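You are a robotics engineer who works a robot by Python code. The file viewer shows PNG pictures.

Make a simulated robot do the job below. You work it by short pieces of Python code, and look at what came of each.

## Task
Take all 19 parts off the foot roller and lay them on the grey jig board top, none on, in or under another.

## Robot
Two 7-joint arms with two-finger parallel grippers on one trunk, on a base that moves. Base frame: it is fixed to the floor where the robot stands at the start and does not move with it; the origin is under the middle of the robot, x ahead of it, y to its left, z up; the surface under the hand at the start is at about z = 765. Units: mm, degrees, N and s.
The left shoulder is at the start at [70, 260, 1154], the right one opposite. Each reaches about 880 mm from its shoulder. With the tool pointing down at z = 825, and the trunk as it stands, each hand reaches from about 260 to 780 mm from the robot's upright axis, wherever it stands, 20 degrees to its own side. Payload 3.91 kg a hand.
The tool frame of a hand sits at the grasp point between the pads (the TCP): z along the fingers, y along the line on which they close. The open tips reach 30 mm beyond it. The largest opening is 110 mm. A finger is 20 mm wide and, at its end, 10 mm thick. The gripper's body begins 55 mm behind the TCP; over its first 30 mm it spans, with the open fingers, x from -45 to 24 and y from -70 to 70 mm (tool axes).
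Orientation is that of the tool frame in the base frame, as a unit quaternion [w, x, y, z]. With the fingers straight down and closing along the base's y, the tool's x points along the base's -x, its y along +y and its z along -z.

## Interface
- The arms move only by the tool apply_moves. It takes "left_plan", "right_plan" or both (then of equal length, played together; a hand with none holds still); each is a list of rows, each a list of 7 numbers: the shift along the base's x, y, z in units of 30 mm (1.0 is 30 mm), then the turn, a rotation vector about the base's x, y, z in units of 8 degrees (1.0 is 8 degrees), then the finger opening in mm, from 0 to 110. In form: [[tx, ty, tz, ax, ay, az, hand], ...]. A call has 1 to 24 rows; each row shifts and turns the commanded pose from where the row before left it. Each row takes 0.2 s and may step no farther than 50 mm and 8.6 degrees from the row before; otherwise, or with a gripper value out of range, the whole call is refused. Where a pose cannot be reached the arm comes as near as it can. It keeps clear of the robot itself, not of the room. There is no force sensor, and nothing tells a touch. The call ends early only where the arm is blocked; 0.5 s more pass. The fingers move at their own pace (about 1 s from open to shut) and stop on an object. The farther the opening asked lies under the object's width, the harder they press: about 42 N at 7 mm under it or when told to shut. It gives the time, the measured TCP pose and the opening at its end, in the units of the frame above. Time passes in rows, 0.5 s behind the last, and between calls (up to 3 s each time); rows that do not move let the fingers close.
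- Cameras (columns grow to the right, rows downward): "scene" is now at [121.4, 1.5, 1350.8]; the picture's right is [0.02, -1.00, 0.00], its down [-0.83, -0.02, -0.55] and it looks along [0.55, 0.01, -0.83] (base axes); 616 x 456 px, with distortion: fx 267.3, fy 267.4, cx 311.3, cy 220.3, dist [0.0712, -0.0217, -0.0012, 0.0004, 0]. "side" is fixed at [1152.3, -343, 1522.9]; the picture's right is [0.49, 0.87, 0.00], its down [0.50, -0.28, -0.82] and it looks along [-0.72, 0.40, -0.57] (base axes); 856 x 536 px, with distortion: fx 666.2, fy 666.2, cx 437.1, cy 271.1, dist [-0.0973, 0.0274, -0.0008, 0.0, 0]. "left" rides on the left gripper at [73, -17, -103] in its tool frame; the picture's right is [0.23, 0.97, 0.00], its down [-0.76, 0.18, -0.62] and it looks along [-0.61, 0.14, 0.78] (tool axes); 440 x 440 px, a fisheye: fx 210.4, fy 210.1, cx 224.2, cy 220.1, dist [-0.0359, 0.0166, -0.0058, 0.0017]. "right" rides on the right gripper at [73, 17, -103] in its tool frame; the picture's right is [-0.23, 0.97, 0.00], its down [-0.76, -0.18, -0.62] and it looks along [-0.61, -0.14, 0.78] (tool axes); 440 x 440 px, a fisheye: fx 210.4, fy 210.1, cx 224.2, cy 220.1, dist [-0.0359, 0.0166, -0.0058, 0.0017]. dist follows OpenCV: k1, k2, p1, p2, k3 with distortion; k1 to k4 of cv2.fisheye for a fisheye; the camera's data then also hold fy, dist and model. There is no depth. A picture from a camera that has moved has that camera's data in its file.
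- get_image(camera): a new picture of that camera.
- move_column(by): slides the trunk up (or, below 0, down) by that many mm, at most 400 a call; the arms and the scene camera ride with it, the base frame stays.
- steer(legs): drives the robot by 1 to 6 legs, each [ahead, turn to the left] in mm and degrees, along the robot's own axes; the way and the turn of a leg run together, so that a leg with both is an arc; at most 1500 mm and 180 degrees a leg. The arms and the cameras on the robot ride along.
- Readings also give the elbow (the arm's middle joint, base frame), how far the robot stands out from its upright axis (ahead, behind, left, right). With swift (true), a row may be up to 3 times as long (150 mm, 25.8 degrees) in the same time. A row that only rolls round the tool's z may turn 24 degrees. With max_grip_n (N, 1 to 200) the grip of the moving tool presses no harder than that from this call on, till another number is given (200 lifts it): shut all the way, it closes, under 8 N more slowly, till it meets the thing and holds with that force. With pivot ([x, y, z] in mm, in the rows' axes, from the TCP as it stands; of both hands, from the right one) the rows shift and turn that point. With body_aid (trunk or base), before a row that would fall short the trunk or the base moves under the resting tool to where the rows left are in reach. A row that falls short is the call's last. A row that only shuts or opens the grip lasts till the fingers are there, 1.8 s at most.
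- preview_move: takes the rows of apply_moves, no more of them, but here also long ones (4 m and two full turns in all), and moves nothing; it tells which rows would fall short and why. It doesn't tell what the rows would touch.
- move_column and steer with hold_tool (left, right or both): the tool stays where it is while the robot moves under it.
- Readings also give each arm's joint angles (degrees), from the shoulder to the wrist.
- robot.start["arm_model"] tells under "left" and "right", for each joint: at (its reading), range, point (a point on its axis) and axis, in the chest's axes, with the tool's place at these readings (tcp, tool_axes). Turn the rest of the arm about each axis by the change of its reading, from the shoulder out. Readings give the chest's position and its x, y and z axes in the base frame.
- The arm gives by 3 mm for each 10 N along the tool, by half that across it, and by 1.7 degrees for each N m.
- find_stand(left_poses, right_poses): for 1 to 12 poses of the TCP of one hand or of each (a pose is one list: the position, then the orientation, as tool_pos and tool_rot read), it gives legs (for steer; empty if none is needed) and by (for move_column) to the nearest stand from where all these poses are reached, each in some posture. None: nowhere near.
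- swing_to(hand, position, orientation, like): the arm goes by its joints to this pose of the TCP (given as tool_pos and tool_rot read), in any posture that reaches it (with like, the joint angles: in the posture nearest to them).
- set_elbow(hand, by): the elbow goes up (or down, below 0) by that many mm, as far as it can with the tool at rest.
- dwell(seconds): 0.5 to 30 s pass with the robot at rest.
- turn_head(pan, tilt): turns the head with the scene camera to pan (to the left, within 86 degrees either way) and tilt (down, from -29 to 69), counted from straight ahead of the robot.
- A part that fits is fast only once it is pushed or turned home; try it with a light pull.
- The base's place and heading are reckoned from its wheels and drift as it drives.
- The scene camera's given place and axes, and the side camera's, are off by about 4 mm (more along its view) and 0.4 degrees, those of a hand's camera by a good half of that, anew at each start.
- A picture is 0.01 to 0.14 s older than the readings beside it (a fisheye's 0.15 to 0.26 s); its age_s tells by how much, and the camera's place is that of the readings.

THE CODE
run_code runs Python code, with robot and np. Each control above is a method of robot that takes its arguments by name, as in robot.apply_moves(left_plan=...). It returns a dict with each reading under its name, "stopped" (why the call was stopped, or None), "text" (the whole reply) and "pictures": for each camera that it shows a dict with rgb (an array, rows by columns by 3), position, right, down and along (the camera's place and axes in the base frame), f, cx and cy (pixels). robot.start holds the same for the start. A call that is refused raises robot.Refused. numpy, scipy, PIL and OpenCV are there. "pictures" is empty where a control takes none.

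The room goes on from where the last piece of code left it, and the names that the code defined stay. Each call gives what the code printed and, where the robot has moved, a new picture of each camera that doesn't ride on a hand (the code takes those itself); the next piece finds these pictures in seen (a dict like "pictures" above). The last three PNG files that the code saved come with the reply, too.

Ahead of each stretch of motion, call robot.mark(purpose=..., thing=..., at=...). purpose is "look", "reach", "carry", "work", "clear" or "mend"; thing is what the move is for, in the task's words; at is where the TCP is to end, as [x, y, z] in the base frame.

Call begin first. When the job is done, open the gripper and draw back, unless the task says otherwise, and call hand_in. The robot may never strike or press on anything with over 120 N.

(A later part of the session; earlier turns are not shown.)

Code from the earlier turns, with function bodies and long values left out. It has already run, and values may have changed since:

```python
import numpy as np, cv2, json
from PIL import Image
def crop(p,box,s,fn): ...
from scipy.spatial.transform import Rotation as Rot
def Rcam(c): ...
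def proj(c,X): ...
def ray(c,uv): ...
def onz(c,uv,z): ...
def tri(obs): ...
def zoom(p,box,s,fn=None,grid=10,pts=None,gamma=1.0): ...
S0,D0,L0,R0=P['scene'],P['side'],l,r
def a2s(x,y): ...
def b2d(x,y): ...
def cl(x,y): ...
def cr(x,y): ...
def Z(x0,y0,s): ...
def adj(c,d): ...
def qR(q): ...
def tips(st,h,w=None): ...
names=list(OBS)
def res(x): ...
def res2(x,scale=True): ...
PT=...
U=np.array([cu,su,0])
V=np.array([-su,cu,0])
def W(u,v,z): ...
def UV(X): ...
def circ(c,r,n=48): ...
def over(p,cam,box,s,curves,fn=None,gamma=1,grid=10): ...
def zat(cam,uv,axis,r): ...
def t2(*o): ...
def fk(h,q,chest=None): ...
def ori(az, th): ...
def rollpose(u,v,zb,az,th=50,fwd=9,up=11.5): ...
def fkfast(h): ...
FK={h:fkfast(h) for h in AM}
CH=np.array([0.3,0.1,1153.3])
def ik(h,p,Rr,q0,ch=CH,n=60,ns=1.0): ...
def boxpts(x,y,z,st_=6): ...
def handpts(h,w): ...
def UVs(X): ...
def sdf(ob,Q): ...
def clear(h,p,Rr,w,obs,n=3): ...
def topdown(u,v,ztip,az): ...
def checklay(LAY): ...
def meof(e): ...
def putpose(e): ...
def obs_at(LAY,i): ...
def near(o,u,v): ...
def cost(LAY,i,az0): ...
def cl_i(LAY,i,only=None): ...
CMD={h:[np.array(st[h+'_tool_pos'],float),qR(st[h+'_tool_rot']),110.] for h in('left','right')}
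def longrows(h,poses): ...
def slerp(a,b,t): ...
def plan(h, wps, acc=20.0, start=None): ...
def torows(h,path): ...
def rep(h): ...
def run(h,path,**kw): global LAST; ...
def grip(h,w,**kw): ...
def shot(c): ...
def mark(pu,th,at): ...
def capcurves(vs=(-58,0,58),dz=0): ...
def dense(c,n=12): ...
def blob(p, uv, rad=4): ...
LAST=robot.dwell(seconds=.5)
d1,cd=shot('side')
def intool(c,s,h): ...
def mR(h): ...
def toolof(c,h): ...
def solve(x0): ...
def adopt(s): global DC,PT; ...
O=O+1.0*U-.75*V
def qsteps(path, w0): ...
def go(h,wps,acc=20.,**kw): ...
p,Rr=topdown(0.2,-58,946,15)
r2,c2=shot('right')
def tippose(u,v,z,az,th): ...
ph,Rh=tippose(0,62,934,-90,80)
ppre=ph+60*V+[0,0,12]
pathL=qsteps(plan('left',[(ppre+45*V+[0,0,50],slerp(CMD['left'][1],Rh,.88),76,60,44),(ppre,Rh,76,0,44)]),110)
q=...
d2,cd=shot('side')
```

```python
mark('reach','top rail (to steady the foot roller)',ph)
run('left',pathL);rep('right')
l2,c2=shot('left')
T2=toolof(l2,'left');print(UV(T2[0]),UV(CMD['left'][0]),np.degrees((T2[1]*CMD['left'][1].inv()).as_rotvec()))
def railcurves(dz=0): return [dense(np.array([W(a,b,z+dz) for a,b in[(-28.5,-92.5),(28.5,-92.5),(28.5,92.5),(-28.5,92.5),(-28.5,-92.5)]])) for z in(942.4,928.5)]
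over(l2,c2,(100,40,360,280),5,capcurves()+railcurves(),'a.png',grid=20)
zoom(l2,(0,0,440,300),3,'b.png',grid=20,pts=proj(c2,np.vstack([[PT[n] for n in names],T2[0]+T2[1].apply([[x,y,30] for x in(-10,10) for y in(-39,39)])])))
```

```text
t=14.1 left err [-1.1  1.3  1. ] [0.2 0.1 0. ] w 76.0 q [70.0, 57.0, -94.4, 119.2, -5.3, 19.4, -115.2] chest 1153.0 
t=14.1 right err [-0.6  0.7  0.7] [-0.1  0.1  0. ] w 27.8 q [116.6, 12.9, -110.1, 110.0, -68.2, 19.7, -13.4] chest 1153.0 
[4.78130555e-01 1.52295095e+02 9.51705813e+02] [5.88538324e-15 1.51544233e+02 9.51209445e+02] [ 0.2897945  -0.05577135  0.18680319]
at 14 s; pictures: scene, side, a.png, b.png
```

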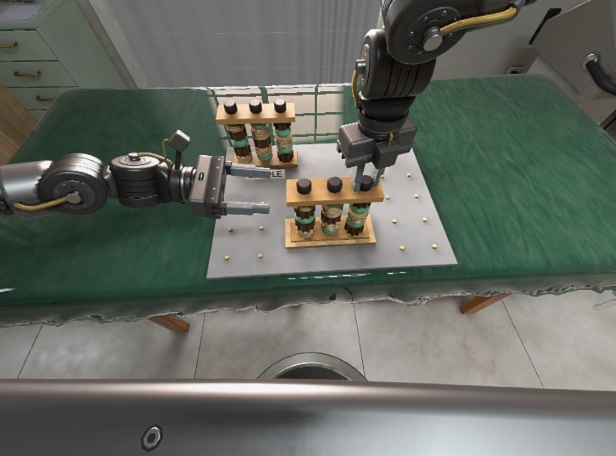

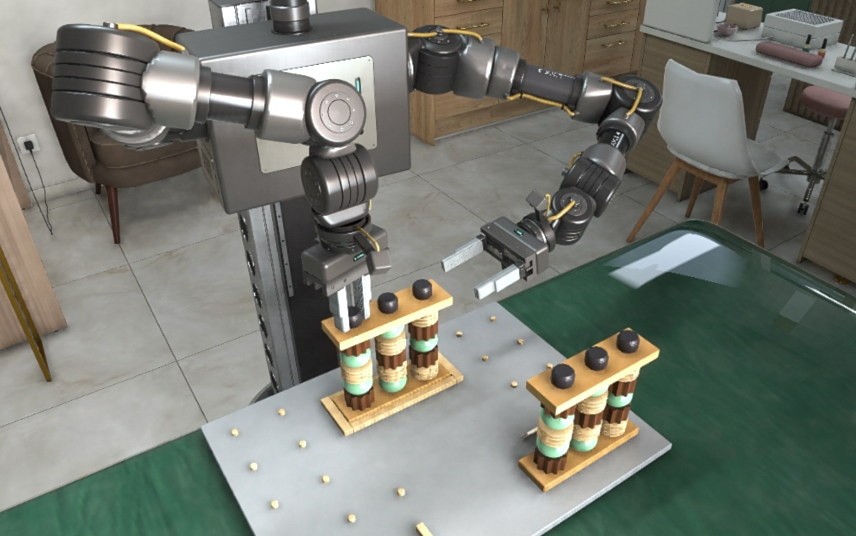

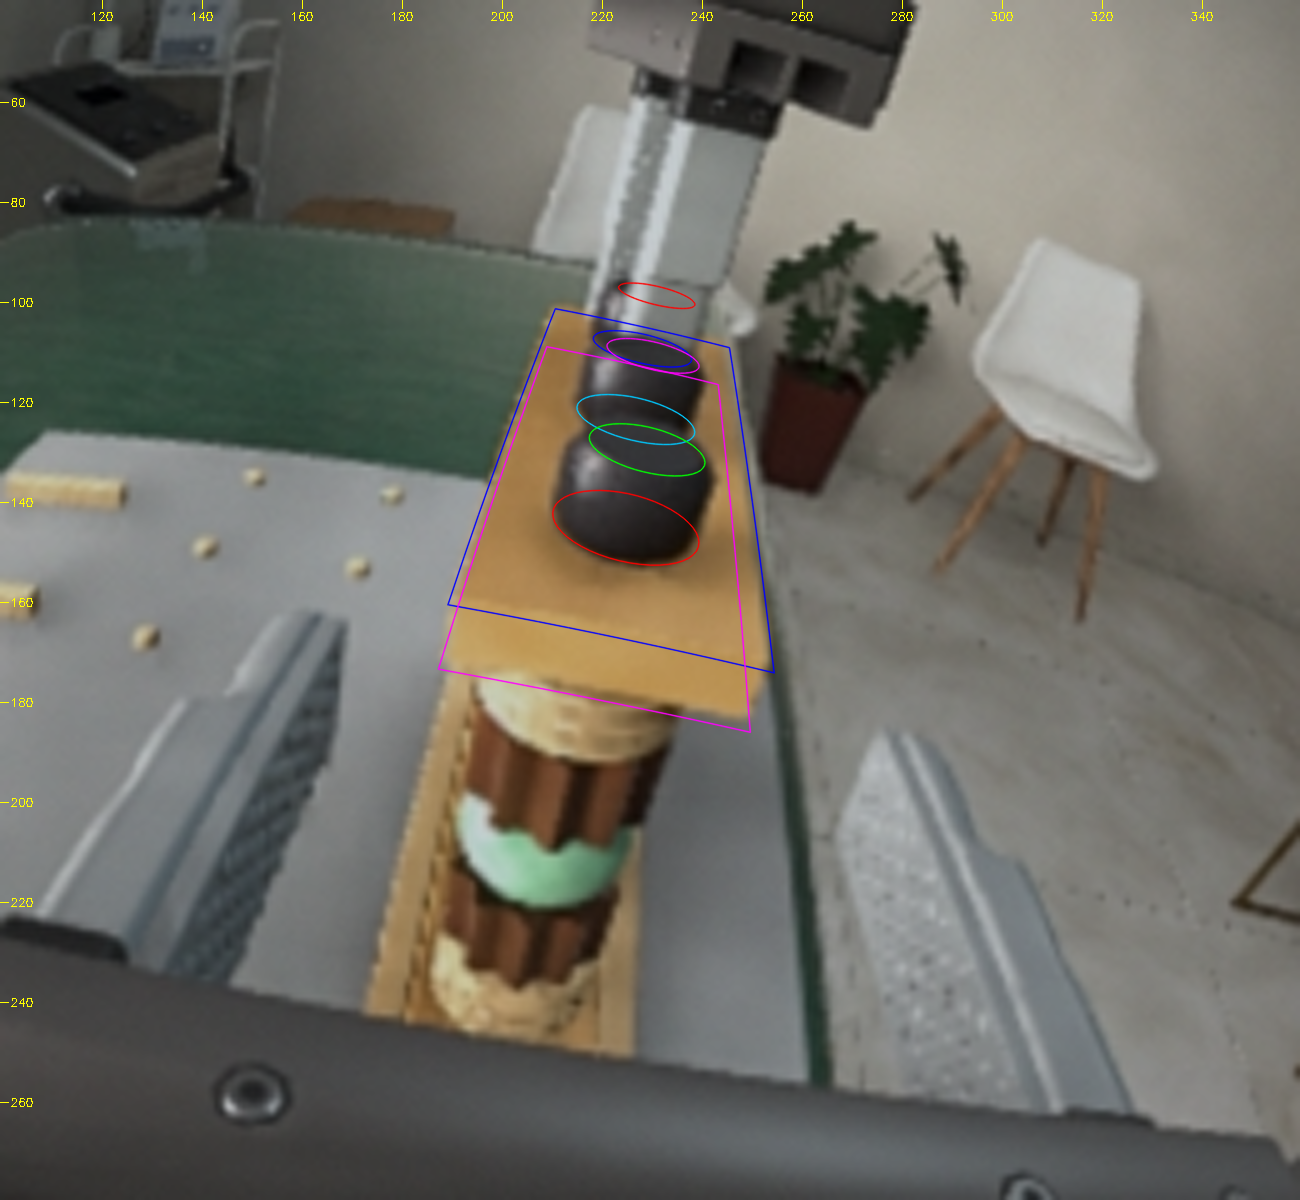

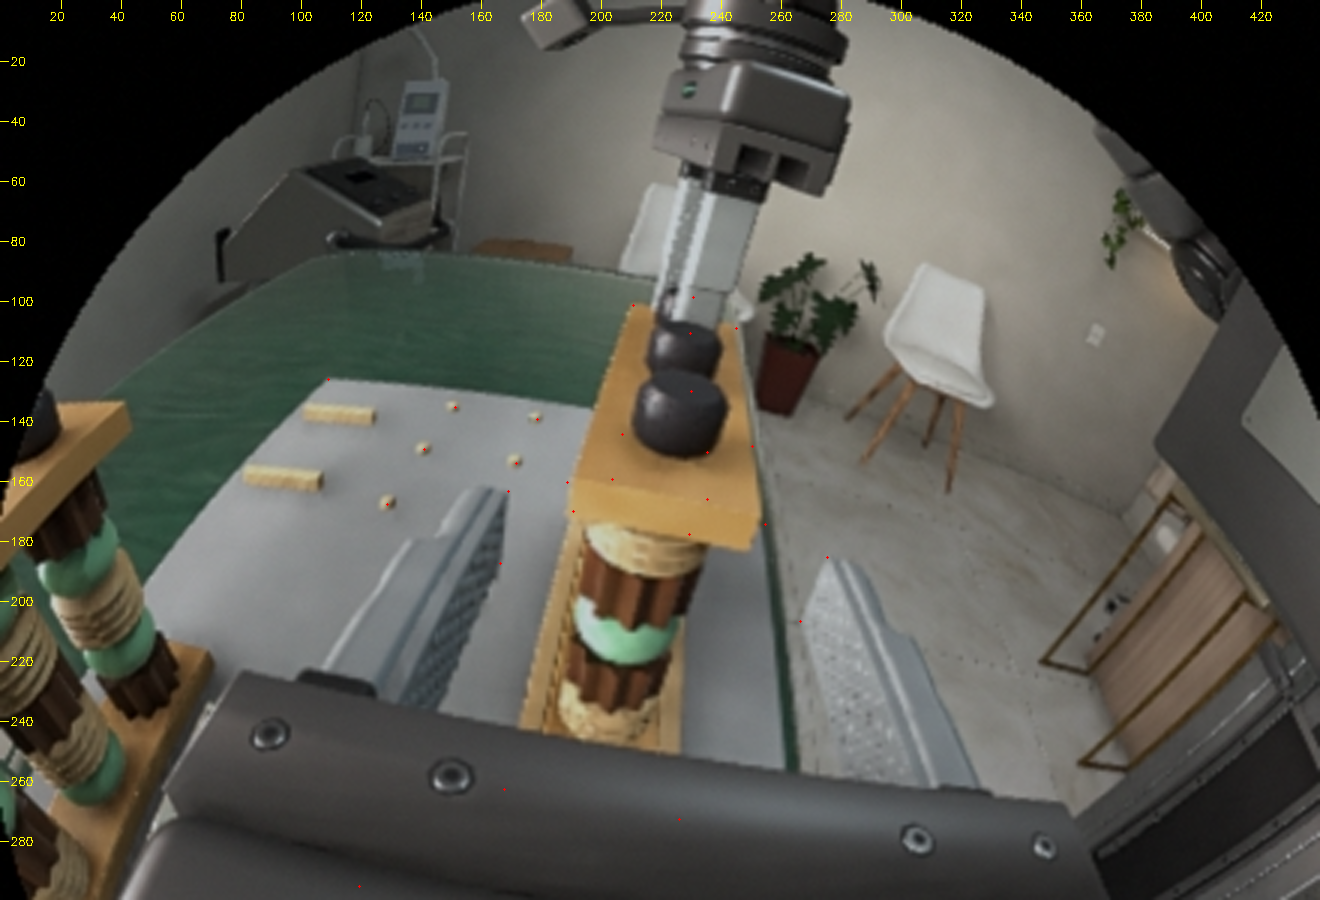

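```python
ph,Rh=tippose(-.4,61,934.5,-90,80)
go('left',[(ph,Rh,76,0,20)])
grip('left',0)
mark('work','top rail (steady the foot roller)',ph-[0,0,2.5])
go('left',[(ph-[0,0,2.5],Rh,0,0,3)]);rep('right')
mark('work','right cap',p+[0,0,13])
go('right',[(p+[0,0,13],Rr,0,0,3)]);rep('left')
d2,cd=shot('side');r2,c2=shot('right')
print(UV(toolof(r2,'right')[0]))
Image.fromarray(np.hstack([zoom(d2,(310,270,480,440),5),zoom(r2,(140,90,310,260),5)])).save('a.png')
```

```text
t=15.4 left err [-1.3  1.7  0.1] [0.2 0.  0.1] w 76.0 q [68.7, 48.1, -94.8, 117.7, -4.2, 11.9, -115.4] chest 1153.9 
t=16.6 left err [-0.6  2.4  2.1] [ 0.3 -0.   0.2] w 55.5 q [68.7, 48.1, -94.7, 117.7, -4.2, 11.9, -115.3] chest 1153.9 
t=17.1 left err [-0.6  2.4  4.6] [ 0.2 -0.   0.3] w 55.5 q [68.7, 48.0, -94.7, 117.6, -4.2, 11.9, -115.4] chest 1154.0 
t=17.1 right err [-0.6  0.7  0.6] [-0.1 -0.   0. ] w 27.8 q [116.4, 12.9, -110.2, 110.0, -68.2, 19.5, -13.3] chest 1154.0 
t=18.4 right err [  0.2   3.1 -10.3] [-0.3  0.3  0. ] w 27.8 q [116.7, 12.7, -109.9, 109.9, -68.5, 20.1, -13.2] chest 1153.4 
t=18.4 left err [0.4 3.6 3. ] [-0.5  0.1 -0. ] w 55.5 q [68.5, 48.2, -94.6, 117.5, -3.8, 12.7, -115.5] chest 1153.4 
[  2.8065444  -56.59861088 978.78275822]
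at 18 s; pictures: scene, side, a.png
```

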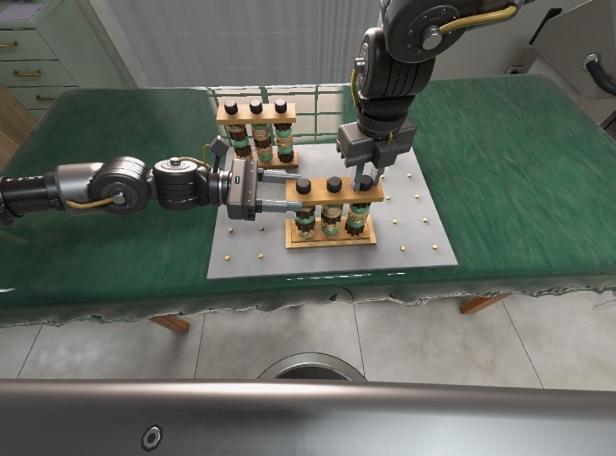

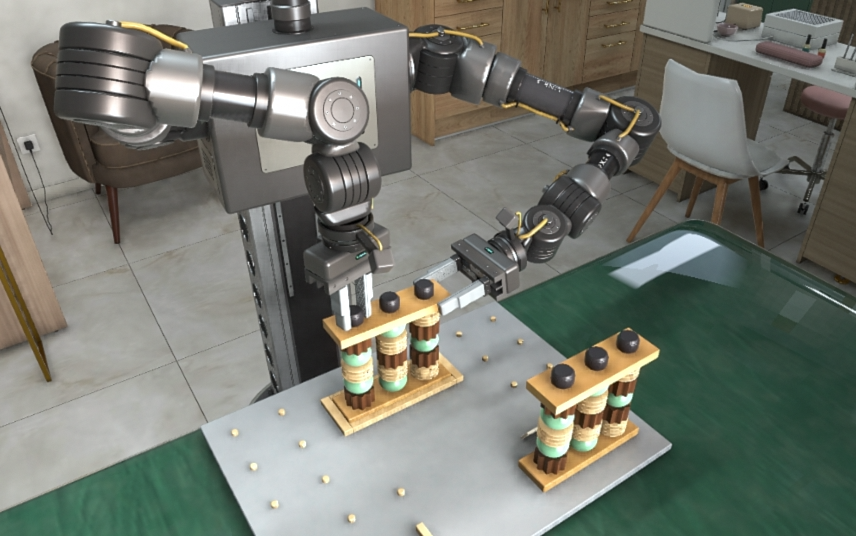

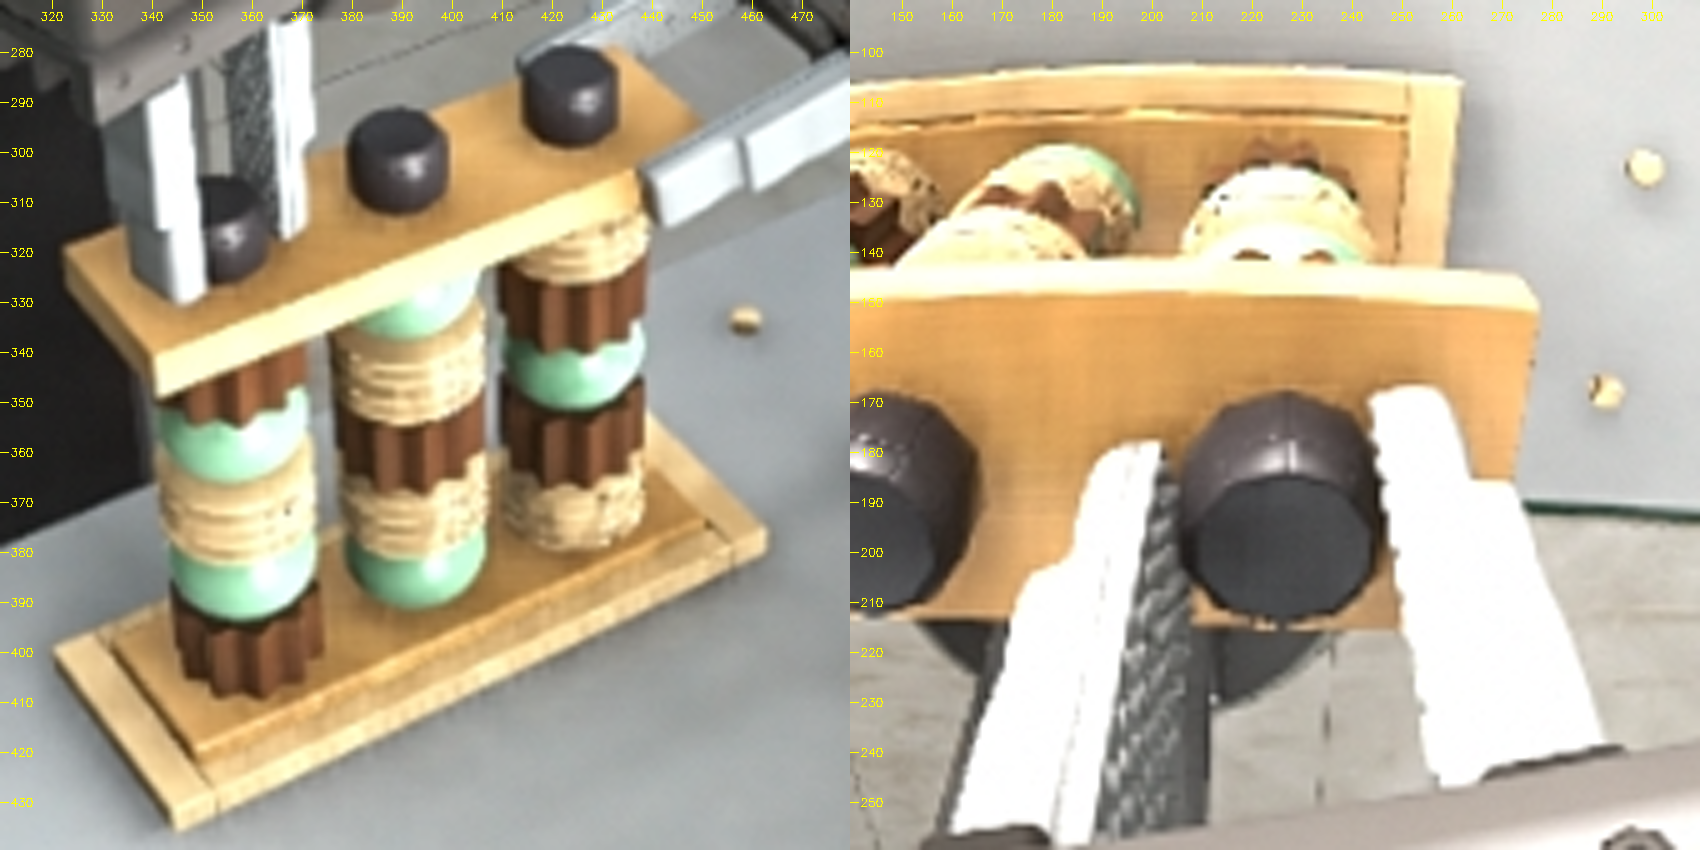

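```python
Rz=lambda a:Rot.from_euler('z',a,degrees=True)
go('right',[(p+[0,0,13],Rz(12)*Rr,0,0,18)]);rep('left')
d3,cd=shot('side');r3,c3=shot('right')
print(UV(toolof(r3,'right')[0]))
Image.fromarray(np.hstack([zoom(d3,(310,270,480,440),5),zoom(r3,(140,90,310,260),5)])).save('a.png')
```

```text
t=19.7 right err [-0.2  3.3 -9.8] [-0.3  0.2  0. ] w 27.6 q [117.8, 12.3, -111.4, 110.2, -66.7, 20.4, -24.6] chest 1153.3 
t=19.7 left err [0.1 3.7 3.1] [-0.6  0.   0. ] w 55.5 q [68.4, 48.3, -94.5, 117.6, -3.7, 12.7, -115.5] chest 1153.3 
[  1.53460468 -55.61714534 980.29147691]
at 20 s; pictures: scene, side, a.png
```

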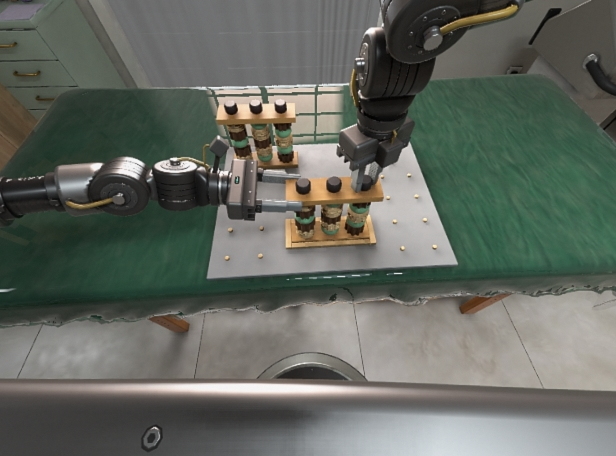

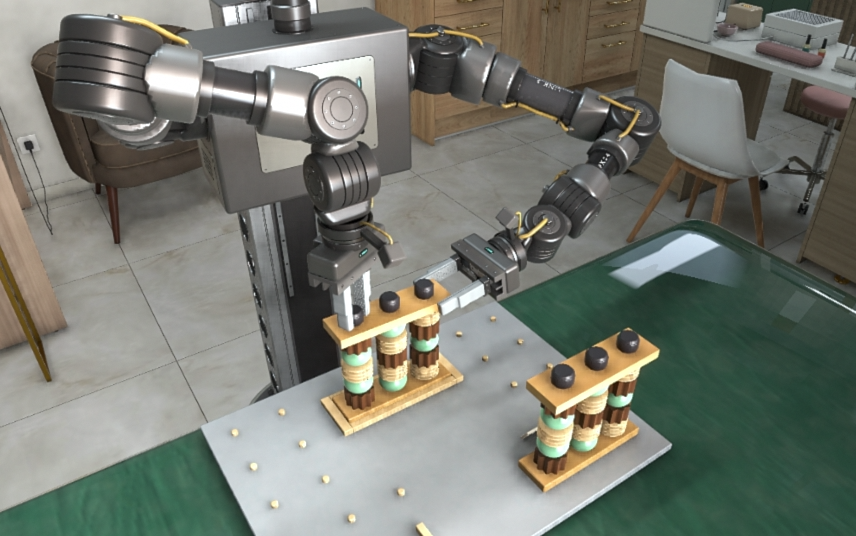

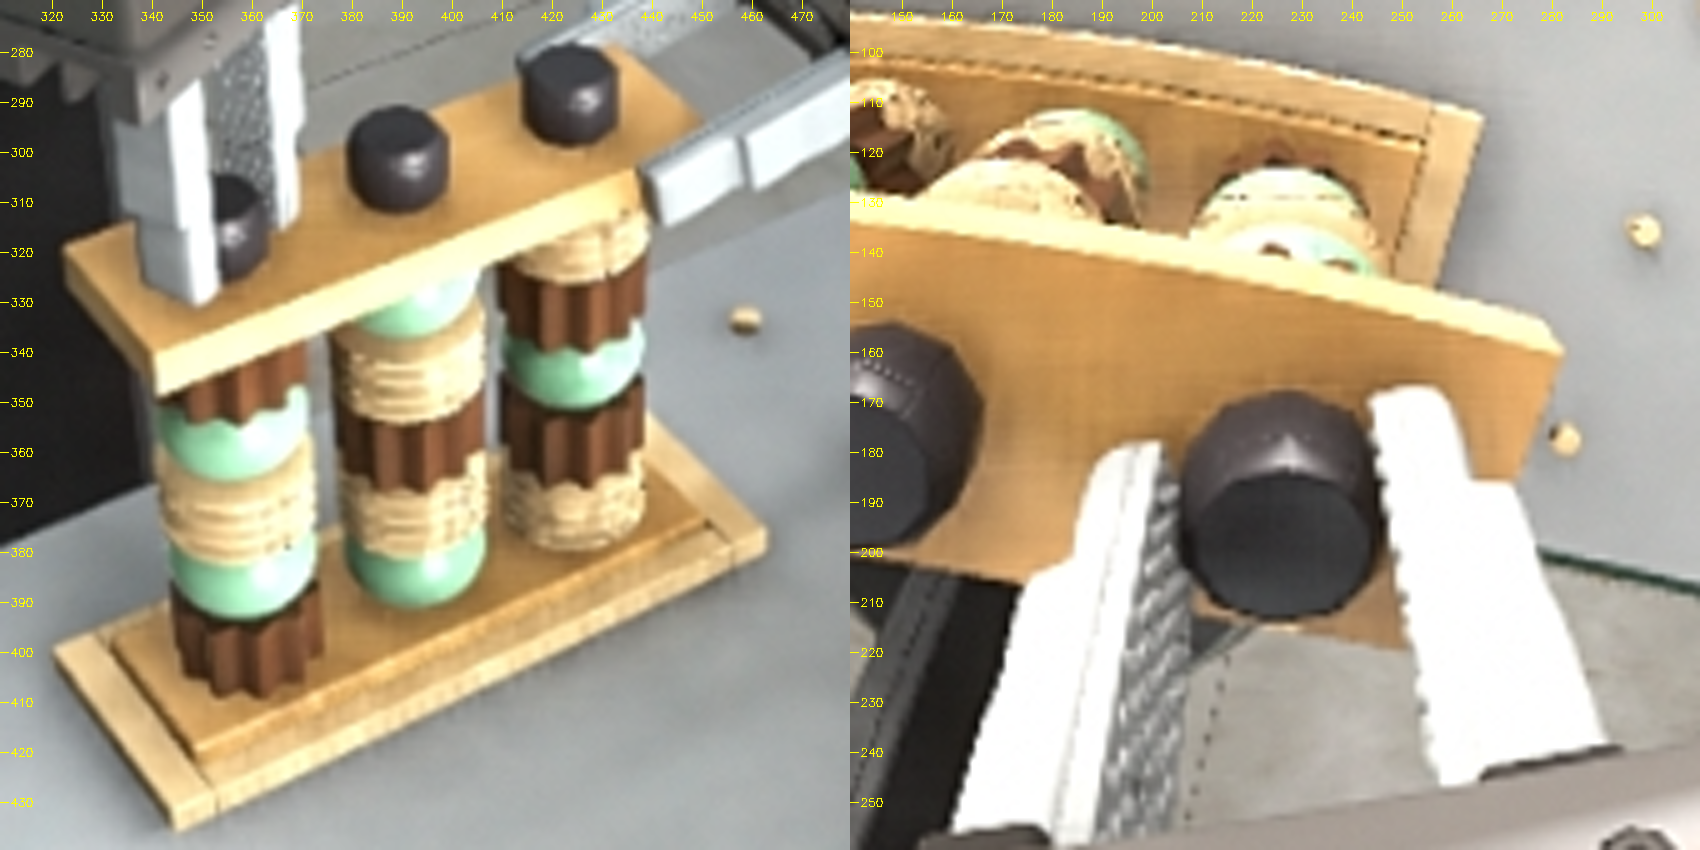

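```python
Image.fromarray(np.hstack([zoom(r2,(190,155,265,225),11,gamma=.55),zoom(r3,(190,155,265,225),11,gamma=.55)])).save('a.png')
Image.fromarray(np.hstack([zoom(r2,(110,140,185,225),10,gamma=.55),zoom(r3,(110,140,185,225),10,gamma=.55)])).save('b.png')
print(LAST['text'])
```

```text
t: 19.7
left_tool_pos: [458.3, 58.4, 940.3]
left_tool_rot: [0.439, 0.561, -0.517, 0.475]
left_gripper_width: 55.5
left_joint angles: [68.4, 48.3, -94.5, 117.6, -3.7, 12.7, -115.5]
left_elbow: [322.3, 524.8, 1047.8]
right_tool_pos: [470.5, -90.1, 979.2]
right_tool_rot: [0.002, 0.962, 0.272, -0.002]
right_gripper_width: 27.6
right_joint angles: [117.8, 12.3, -111.4, 110.2, -66.7, 20.4, -24.6]
right_elbow: [408.5, -316.1, 1318.7]
right joints allow a turn about the tool's z of: [200.0, -150.0]
trunk travel left (down, up): [-664.0, 276.0]
robot x, y, heading: [-1.4, 4.5, -0.1]
stands out: [568.0, 284.0, 591.0, 379.0]
chest position: [1.4, 1.9, 1153.3]
chest axes: [[1.0, 0.0001, -0.0014], [-0.0001, 1.0, -0.0013], [0.0014, 0.0013, 1.0]]
head pan, tilt: [1.3, 56.5]
at 20 s; pictures: a.png, b.png
```

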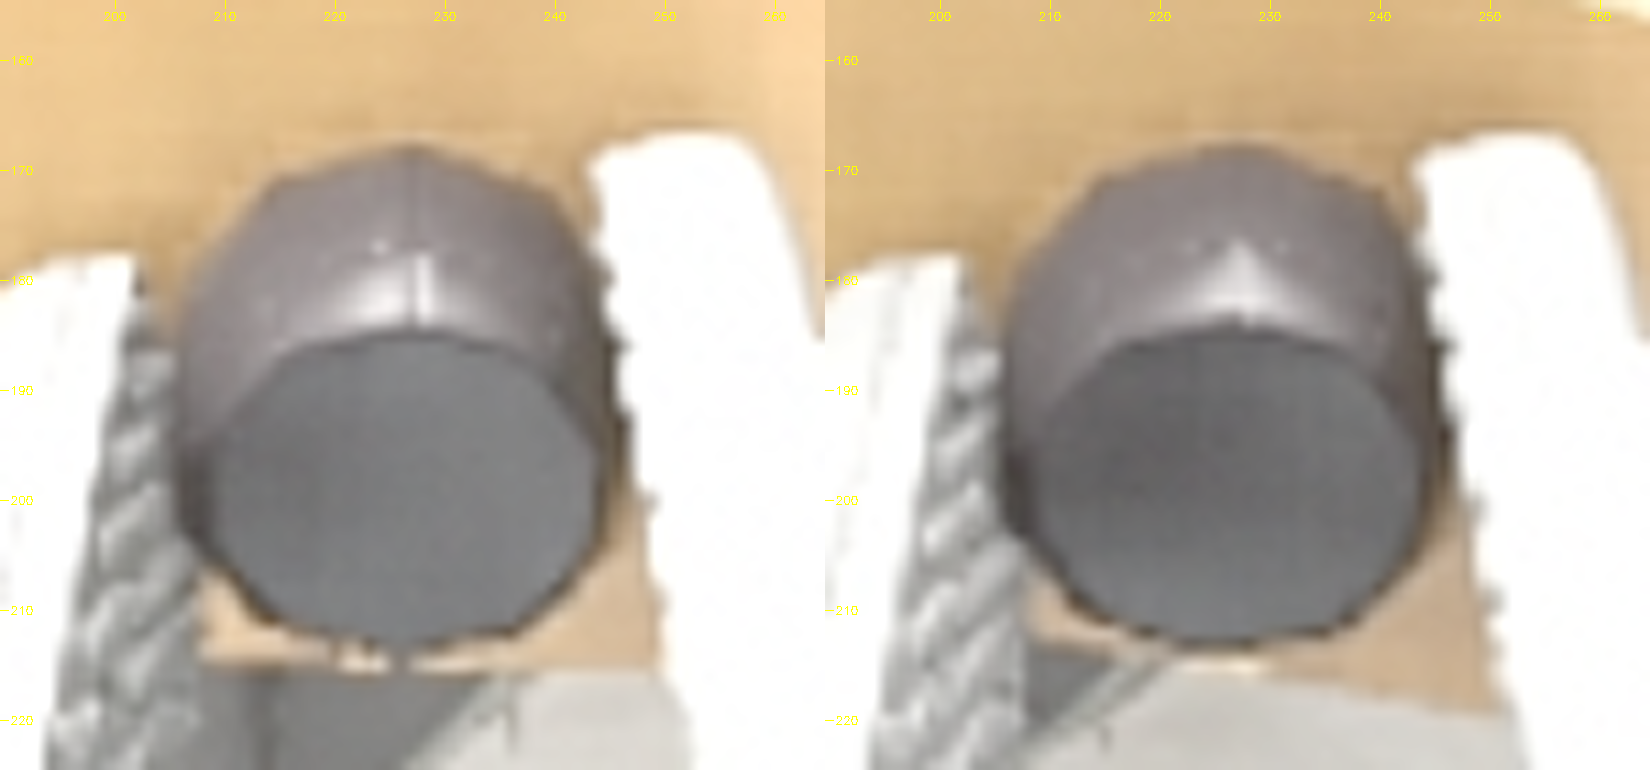

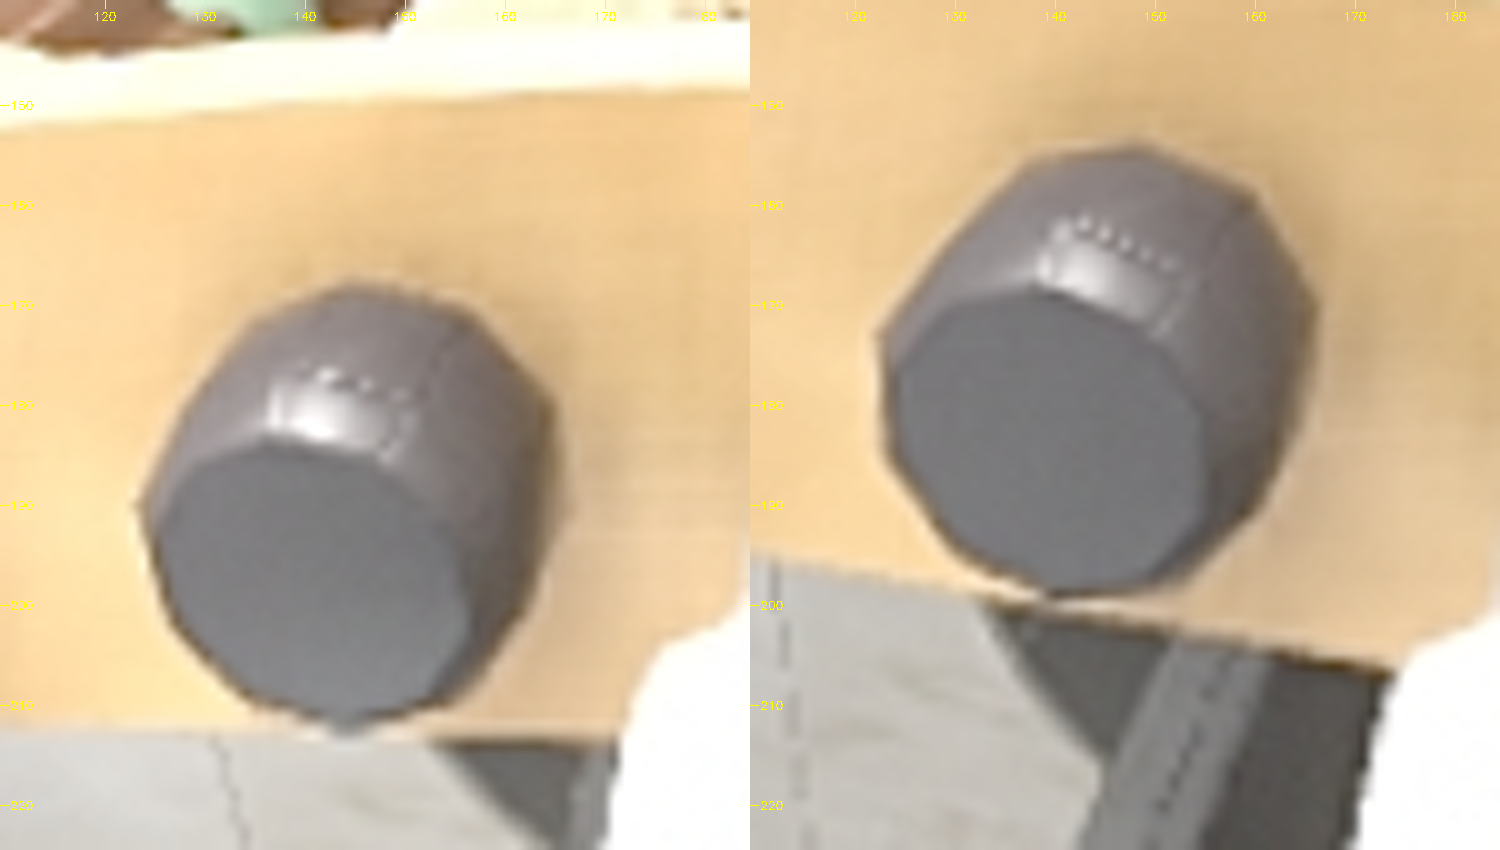

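```python
def roll(h,ang,step=16,dz=0):
    p0,R0_,w=CMD[h];n=int(np.ceil(abs(ang)/step))
    return run(h,[(p0+[0,0,dz*(i+1)/n],Rz(ang*(i+1)/n)*R0_,w) for i in range(n)])
mark('work','right cap',CMD['right'][0])
roll('right',63);rep('left')
d4,cd=shot('side');r4,c4=shot('right')
print(UV(toolof(r4,'right')[0]))
Image.fromarray(np.hstack([zoom(d4,(310,270,480,440),5),zoom(r4,(140,90,310,260),5)])).save('a.png')
```

```text
t=21.1 right err [-1.8  4.6 -9.3] [ 0.1  0.4 -0.1] w 27.6 q [120.7, 11.4, -116.0, 110.6, -61.2, 21.9, -86.7] chest 1153.0 
t=21.1 left err [-0.   3.6  3.2] [-0.7  0.1  0. ] w 55.5 q [68.3, 48.3, -94.5, 117.6, -3.7, 12.6, -115.4] chest 1153.0 
[-3.52441462e-02 -5.57550879e+01  9.79281833e+02]
at 21 s; pictures: scene, side, a.png
```

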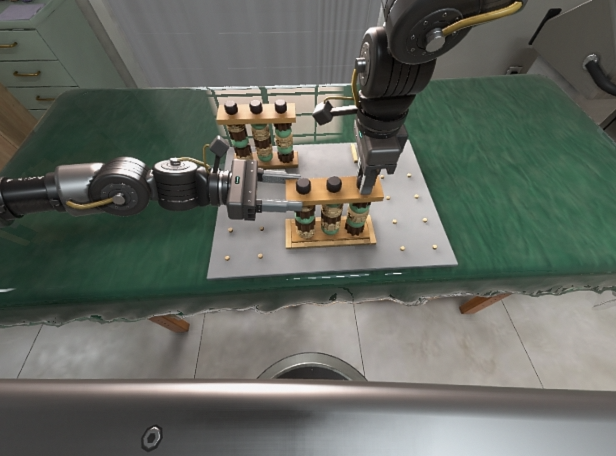

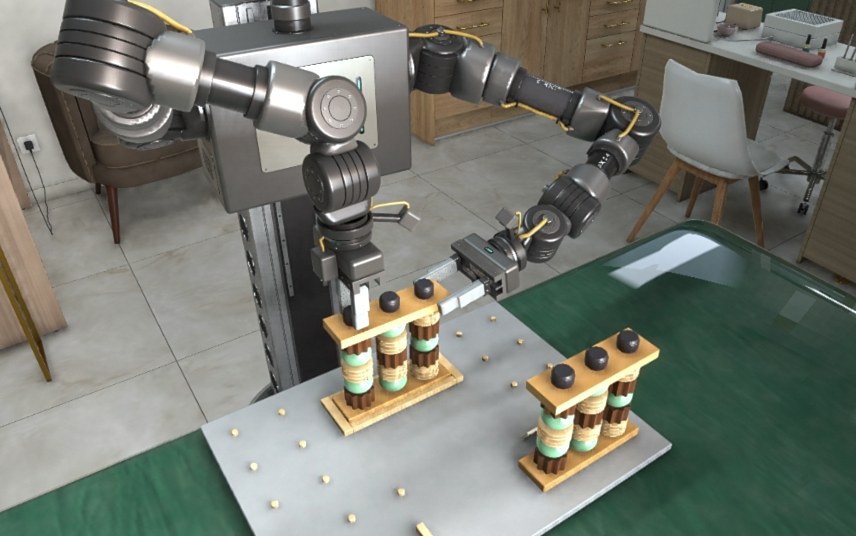

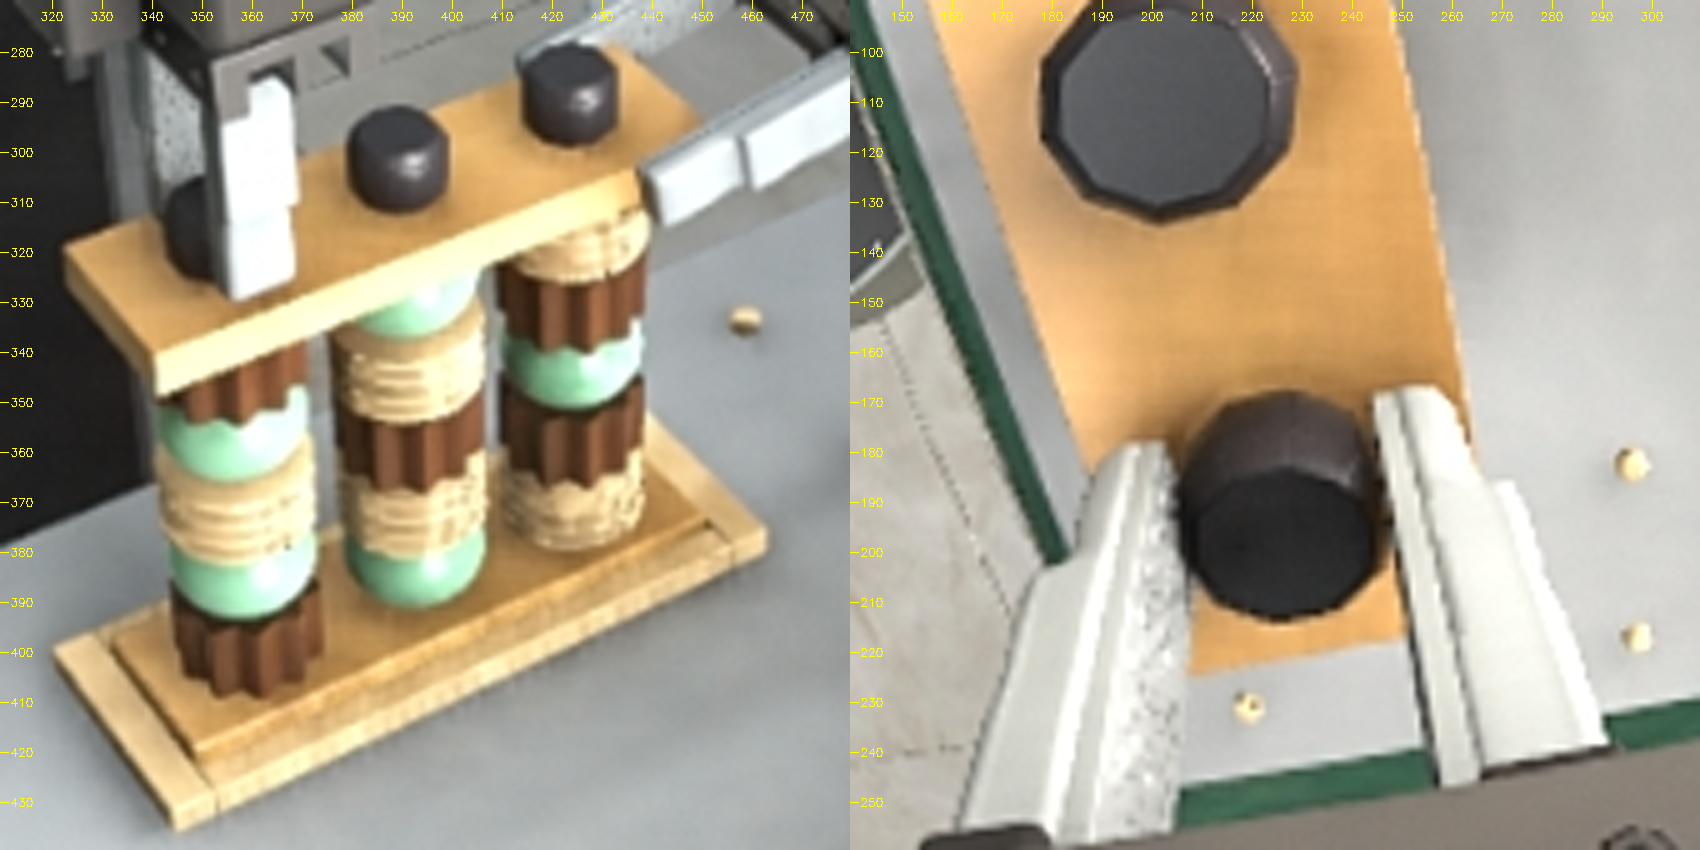

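```python
roll('right',75);rep('left')
d5,cd=shot('side');r5,c5=shot('right')
print(UV(toolof(r5,'right')[0]))
Image.fromarray(np.hstack([zoom(d5,(310,270,480,440),5),zoom(r5,(140,90,310,260),5)])).save('a.png')
Image.fromarray(np.hstack([zoom(x,(325,290,385,350),9) for x in(d2,d4,d5)])).save('b.png')
```

```text
t=22.5 right err [-0.9  3.3 -9.5] [-0.4  0.6 -0.2] w 27.6 q [125.0, 9.0, -122.8, 111.0, -53.6, 24.0, -159.8] chest 1152.7 
t=22.5 left err [-0.   3.9  2.8] [-0.6  0.2  0.2] w 55.5 q [68.2, 48.3, -94.5, 117.5, -3.6, 12.7, -115.4] chest 1152.7 
[-2.32195910e-01 -5.47228478e+01  9.79941588e+02]
at 23 s; pictures: scene, side, a.png, b.png
```

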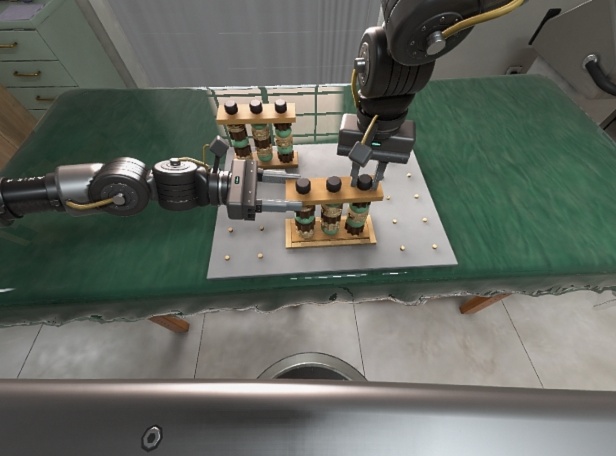

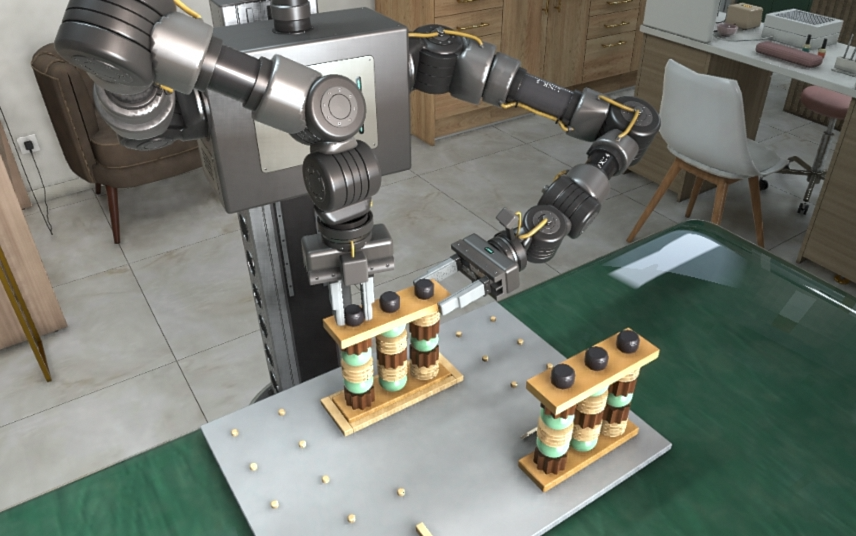

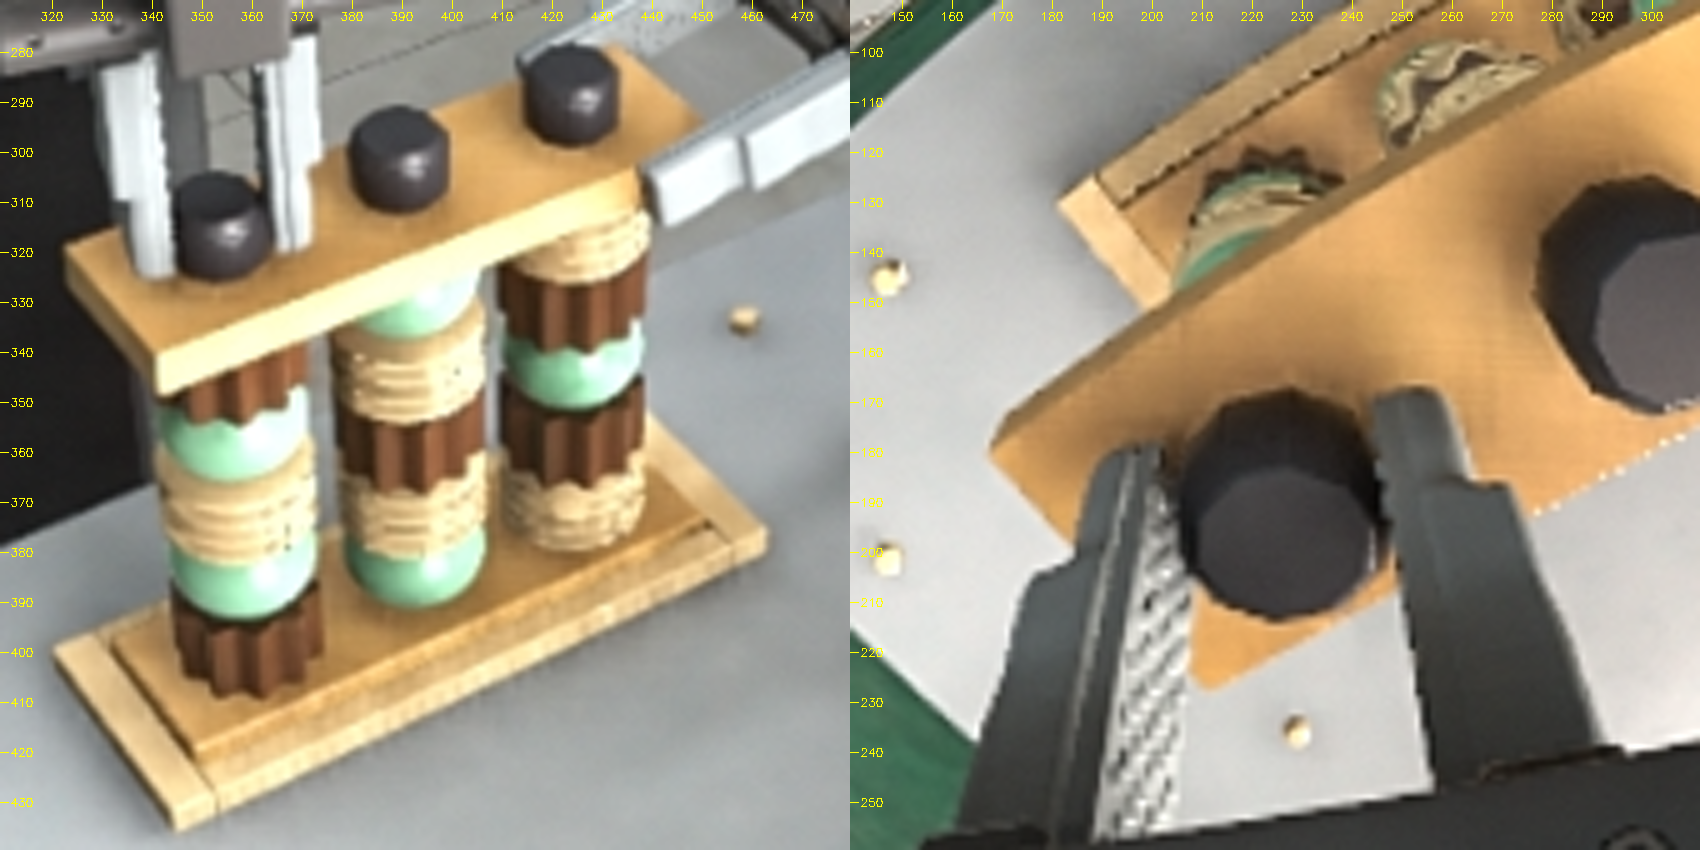

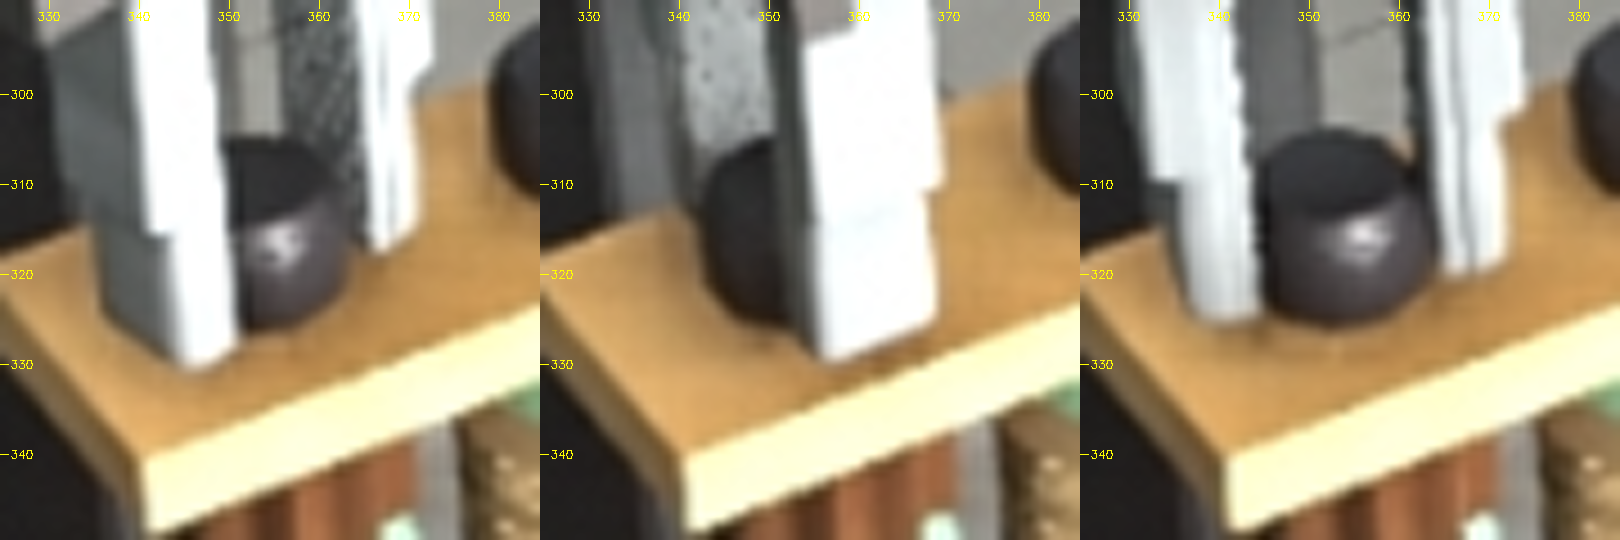

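```python
def edge(p,x0,x1,y0,y1,ch=0):
    g=p['rgb'][y0:y1+1,x0:x1+1,ch].astype(float);lo=g[:2].mean(0);hi=g[-2:].mean(0)
    f=np.clip((g-lo)/(hi-lo),-.2,1.2);return (y1+.5-f.sum(0)).mean()
def meas(p,dx=0):
    return np.array([edge(p,349+dx,355+dx,322,331),edge(p,385+dx,391+dx,308,317),edge(p,420+dx,425+dx,294,303),edge(p,355+dx,365+dx,329,339,1),edge(p,390+dx,400+dx,316,326,1)])
for nm,pp,dx in(('D0',D0,0),('d1',d1,0),('d2',d2,1),('d5',d5,1)): print(nm,meas(pp,dx).round(2))
Image.fromarray(np.vstack([zoom(x,(315,285,415,345),12,gamma=.7) for x in(D0,d5)])).save('a.png')
```

```text
D0 [328.57 313.77 300.02 333.7  319.53]
d1 [328.48 313.8  300.04 333.67 319.6 ]
d2 [327.29 313.01 299.51 332.28 318.82]
d5 [326.59 312.77 299.36 332.07 318.74]
at 23 s; pictures: a.png
```

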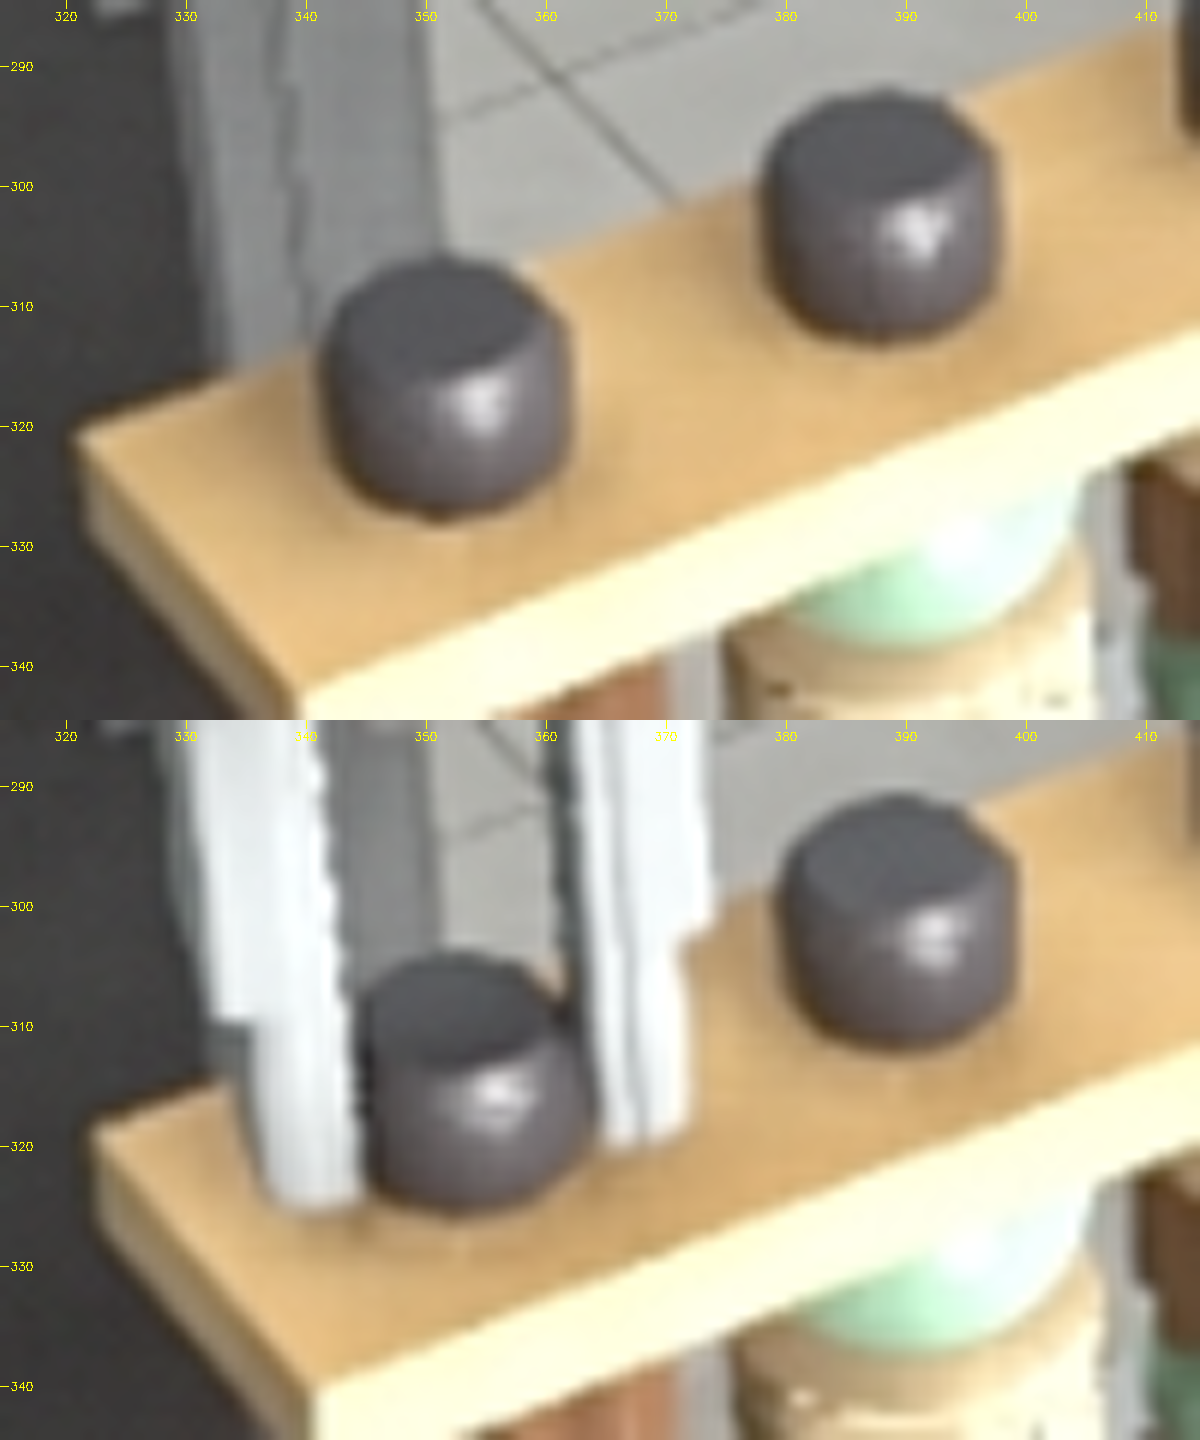

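```python
def both(pl,pr,**kw):
    global LAST
    LAST=robot.apply_moves(left_plan=torows('left',pl),right_plan=torows('right',pr),**kw);CMD['left']=list(pl[-1]);CMD['right']=list(pr[-1]);rep('left');rep('right')
    if LAST['stopped']: print(LAST['text'])
def lin(h,d,n): p0,R0_,w=CMD[h];return [(p0+np.array(d)*(i+1)/n,R0_,w) for i in range(n)]
mark('work','right cap',CMD['right'][0]+[0,0,5])
both(lin('left',-3*V,3),lin('right',-2*V+[0,0,5],3))
d6,cd=shot('side');r6,c6=shot('right')
print(meas(d6,1).round(2))
Image.fromarray(np.hstack([zoom(d6,(310,270,480,440),5),zoom(r6,(140,90,310,260),5)])).save('a.png')
```

```text
t=23.5 left err [0.8 5.8 5.7] [-0.7  0.2  0.2] w 55.5 q [68.4, 48.0, -94.4, 117.6, -3.7, 12.3, -115.2] chest 1153.3 
t=23.5 right err [ -0.    3.6 -11.4] [-0.2  0.6 -0.1] w 27.6 q [125.2, 9.4, -122.8, 111.2, -53.5, 24.0, -160.2] chest 1153.3 
[326.74 312.92 299.5  332.17 318.73]
at 23 s; pictures: scene, side, a.png
```

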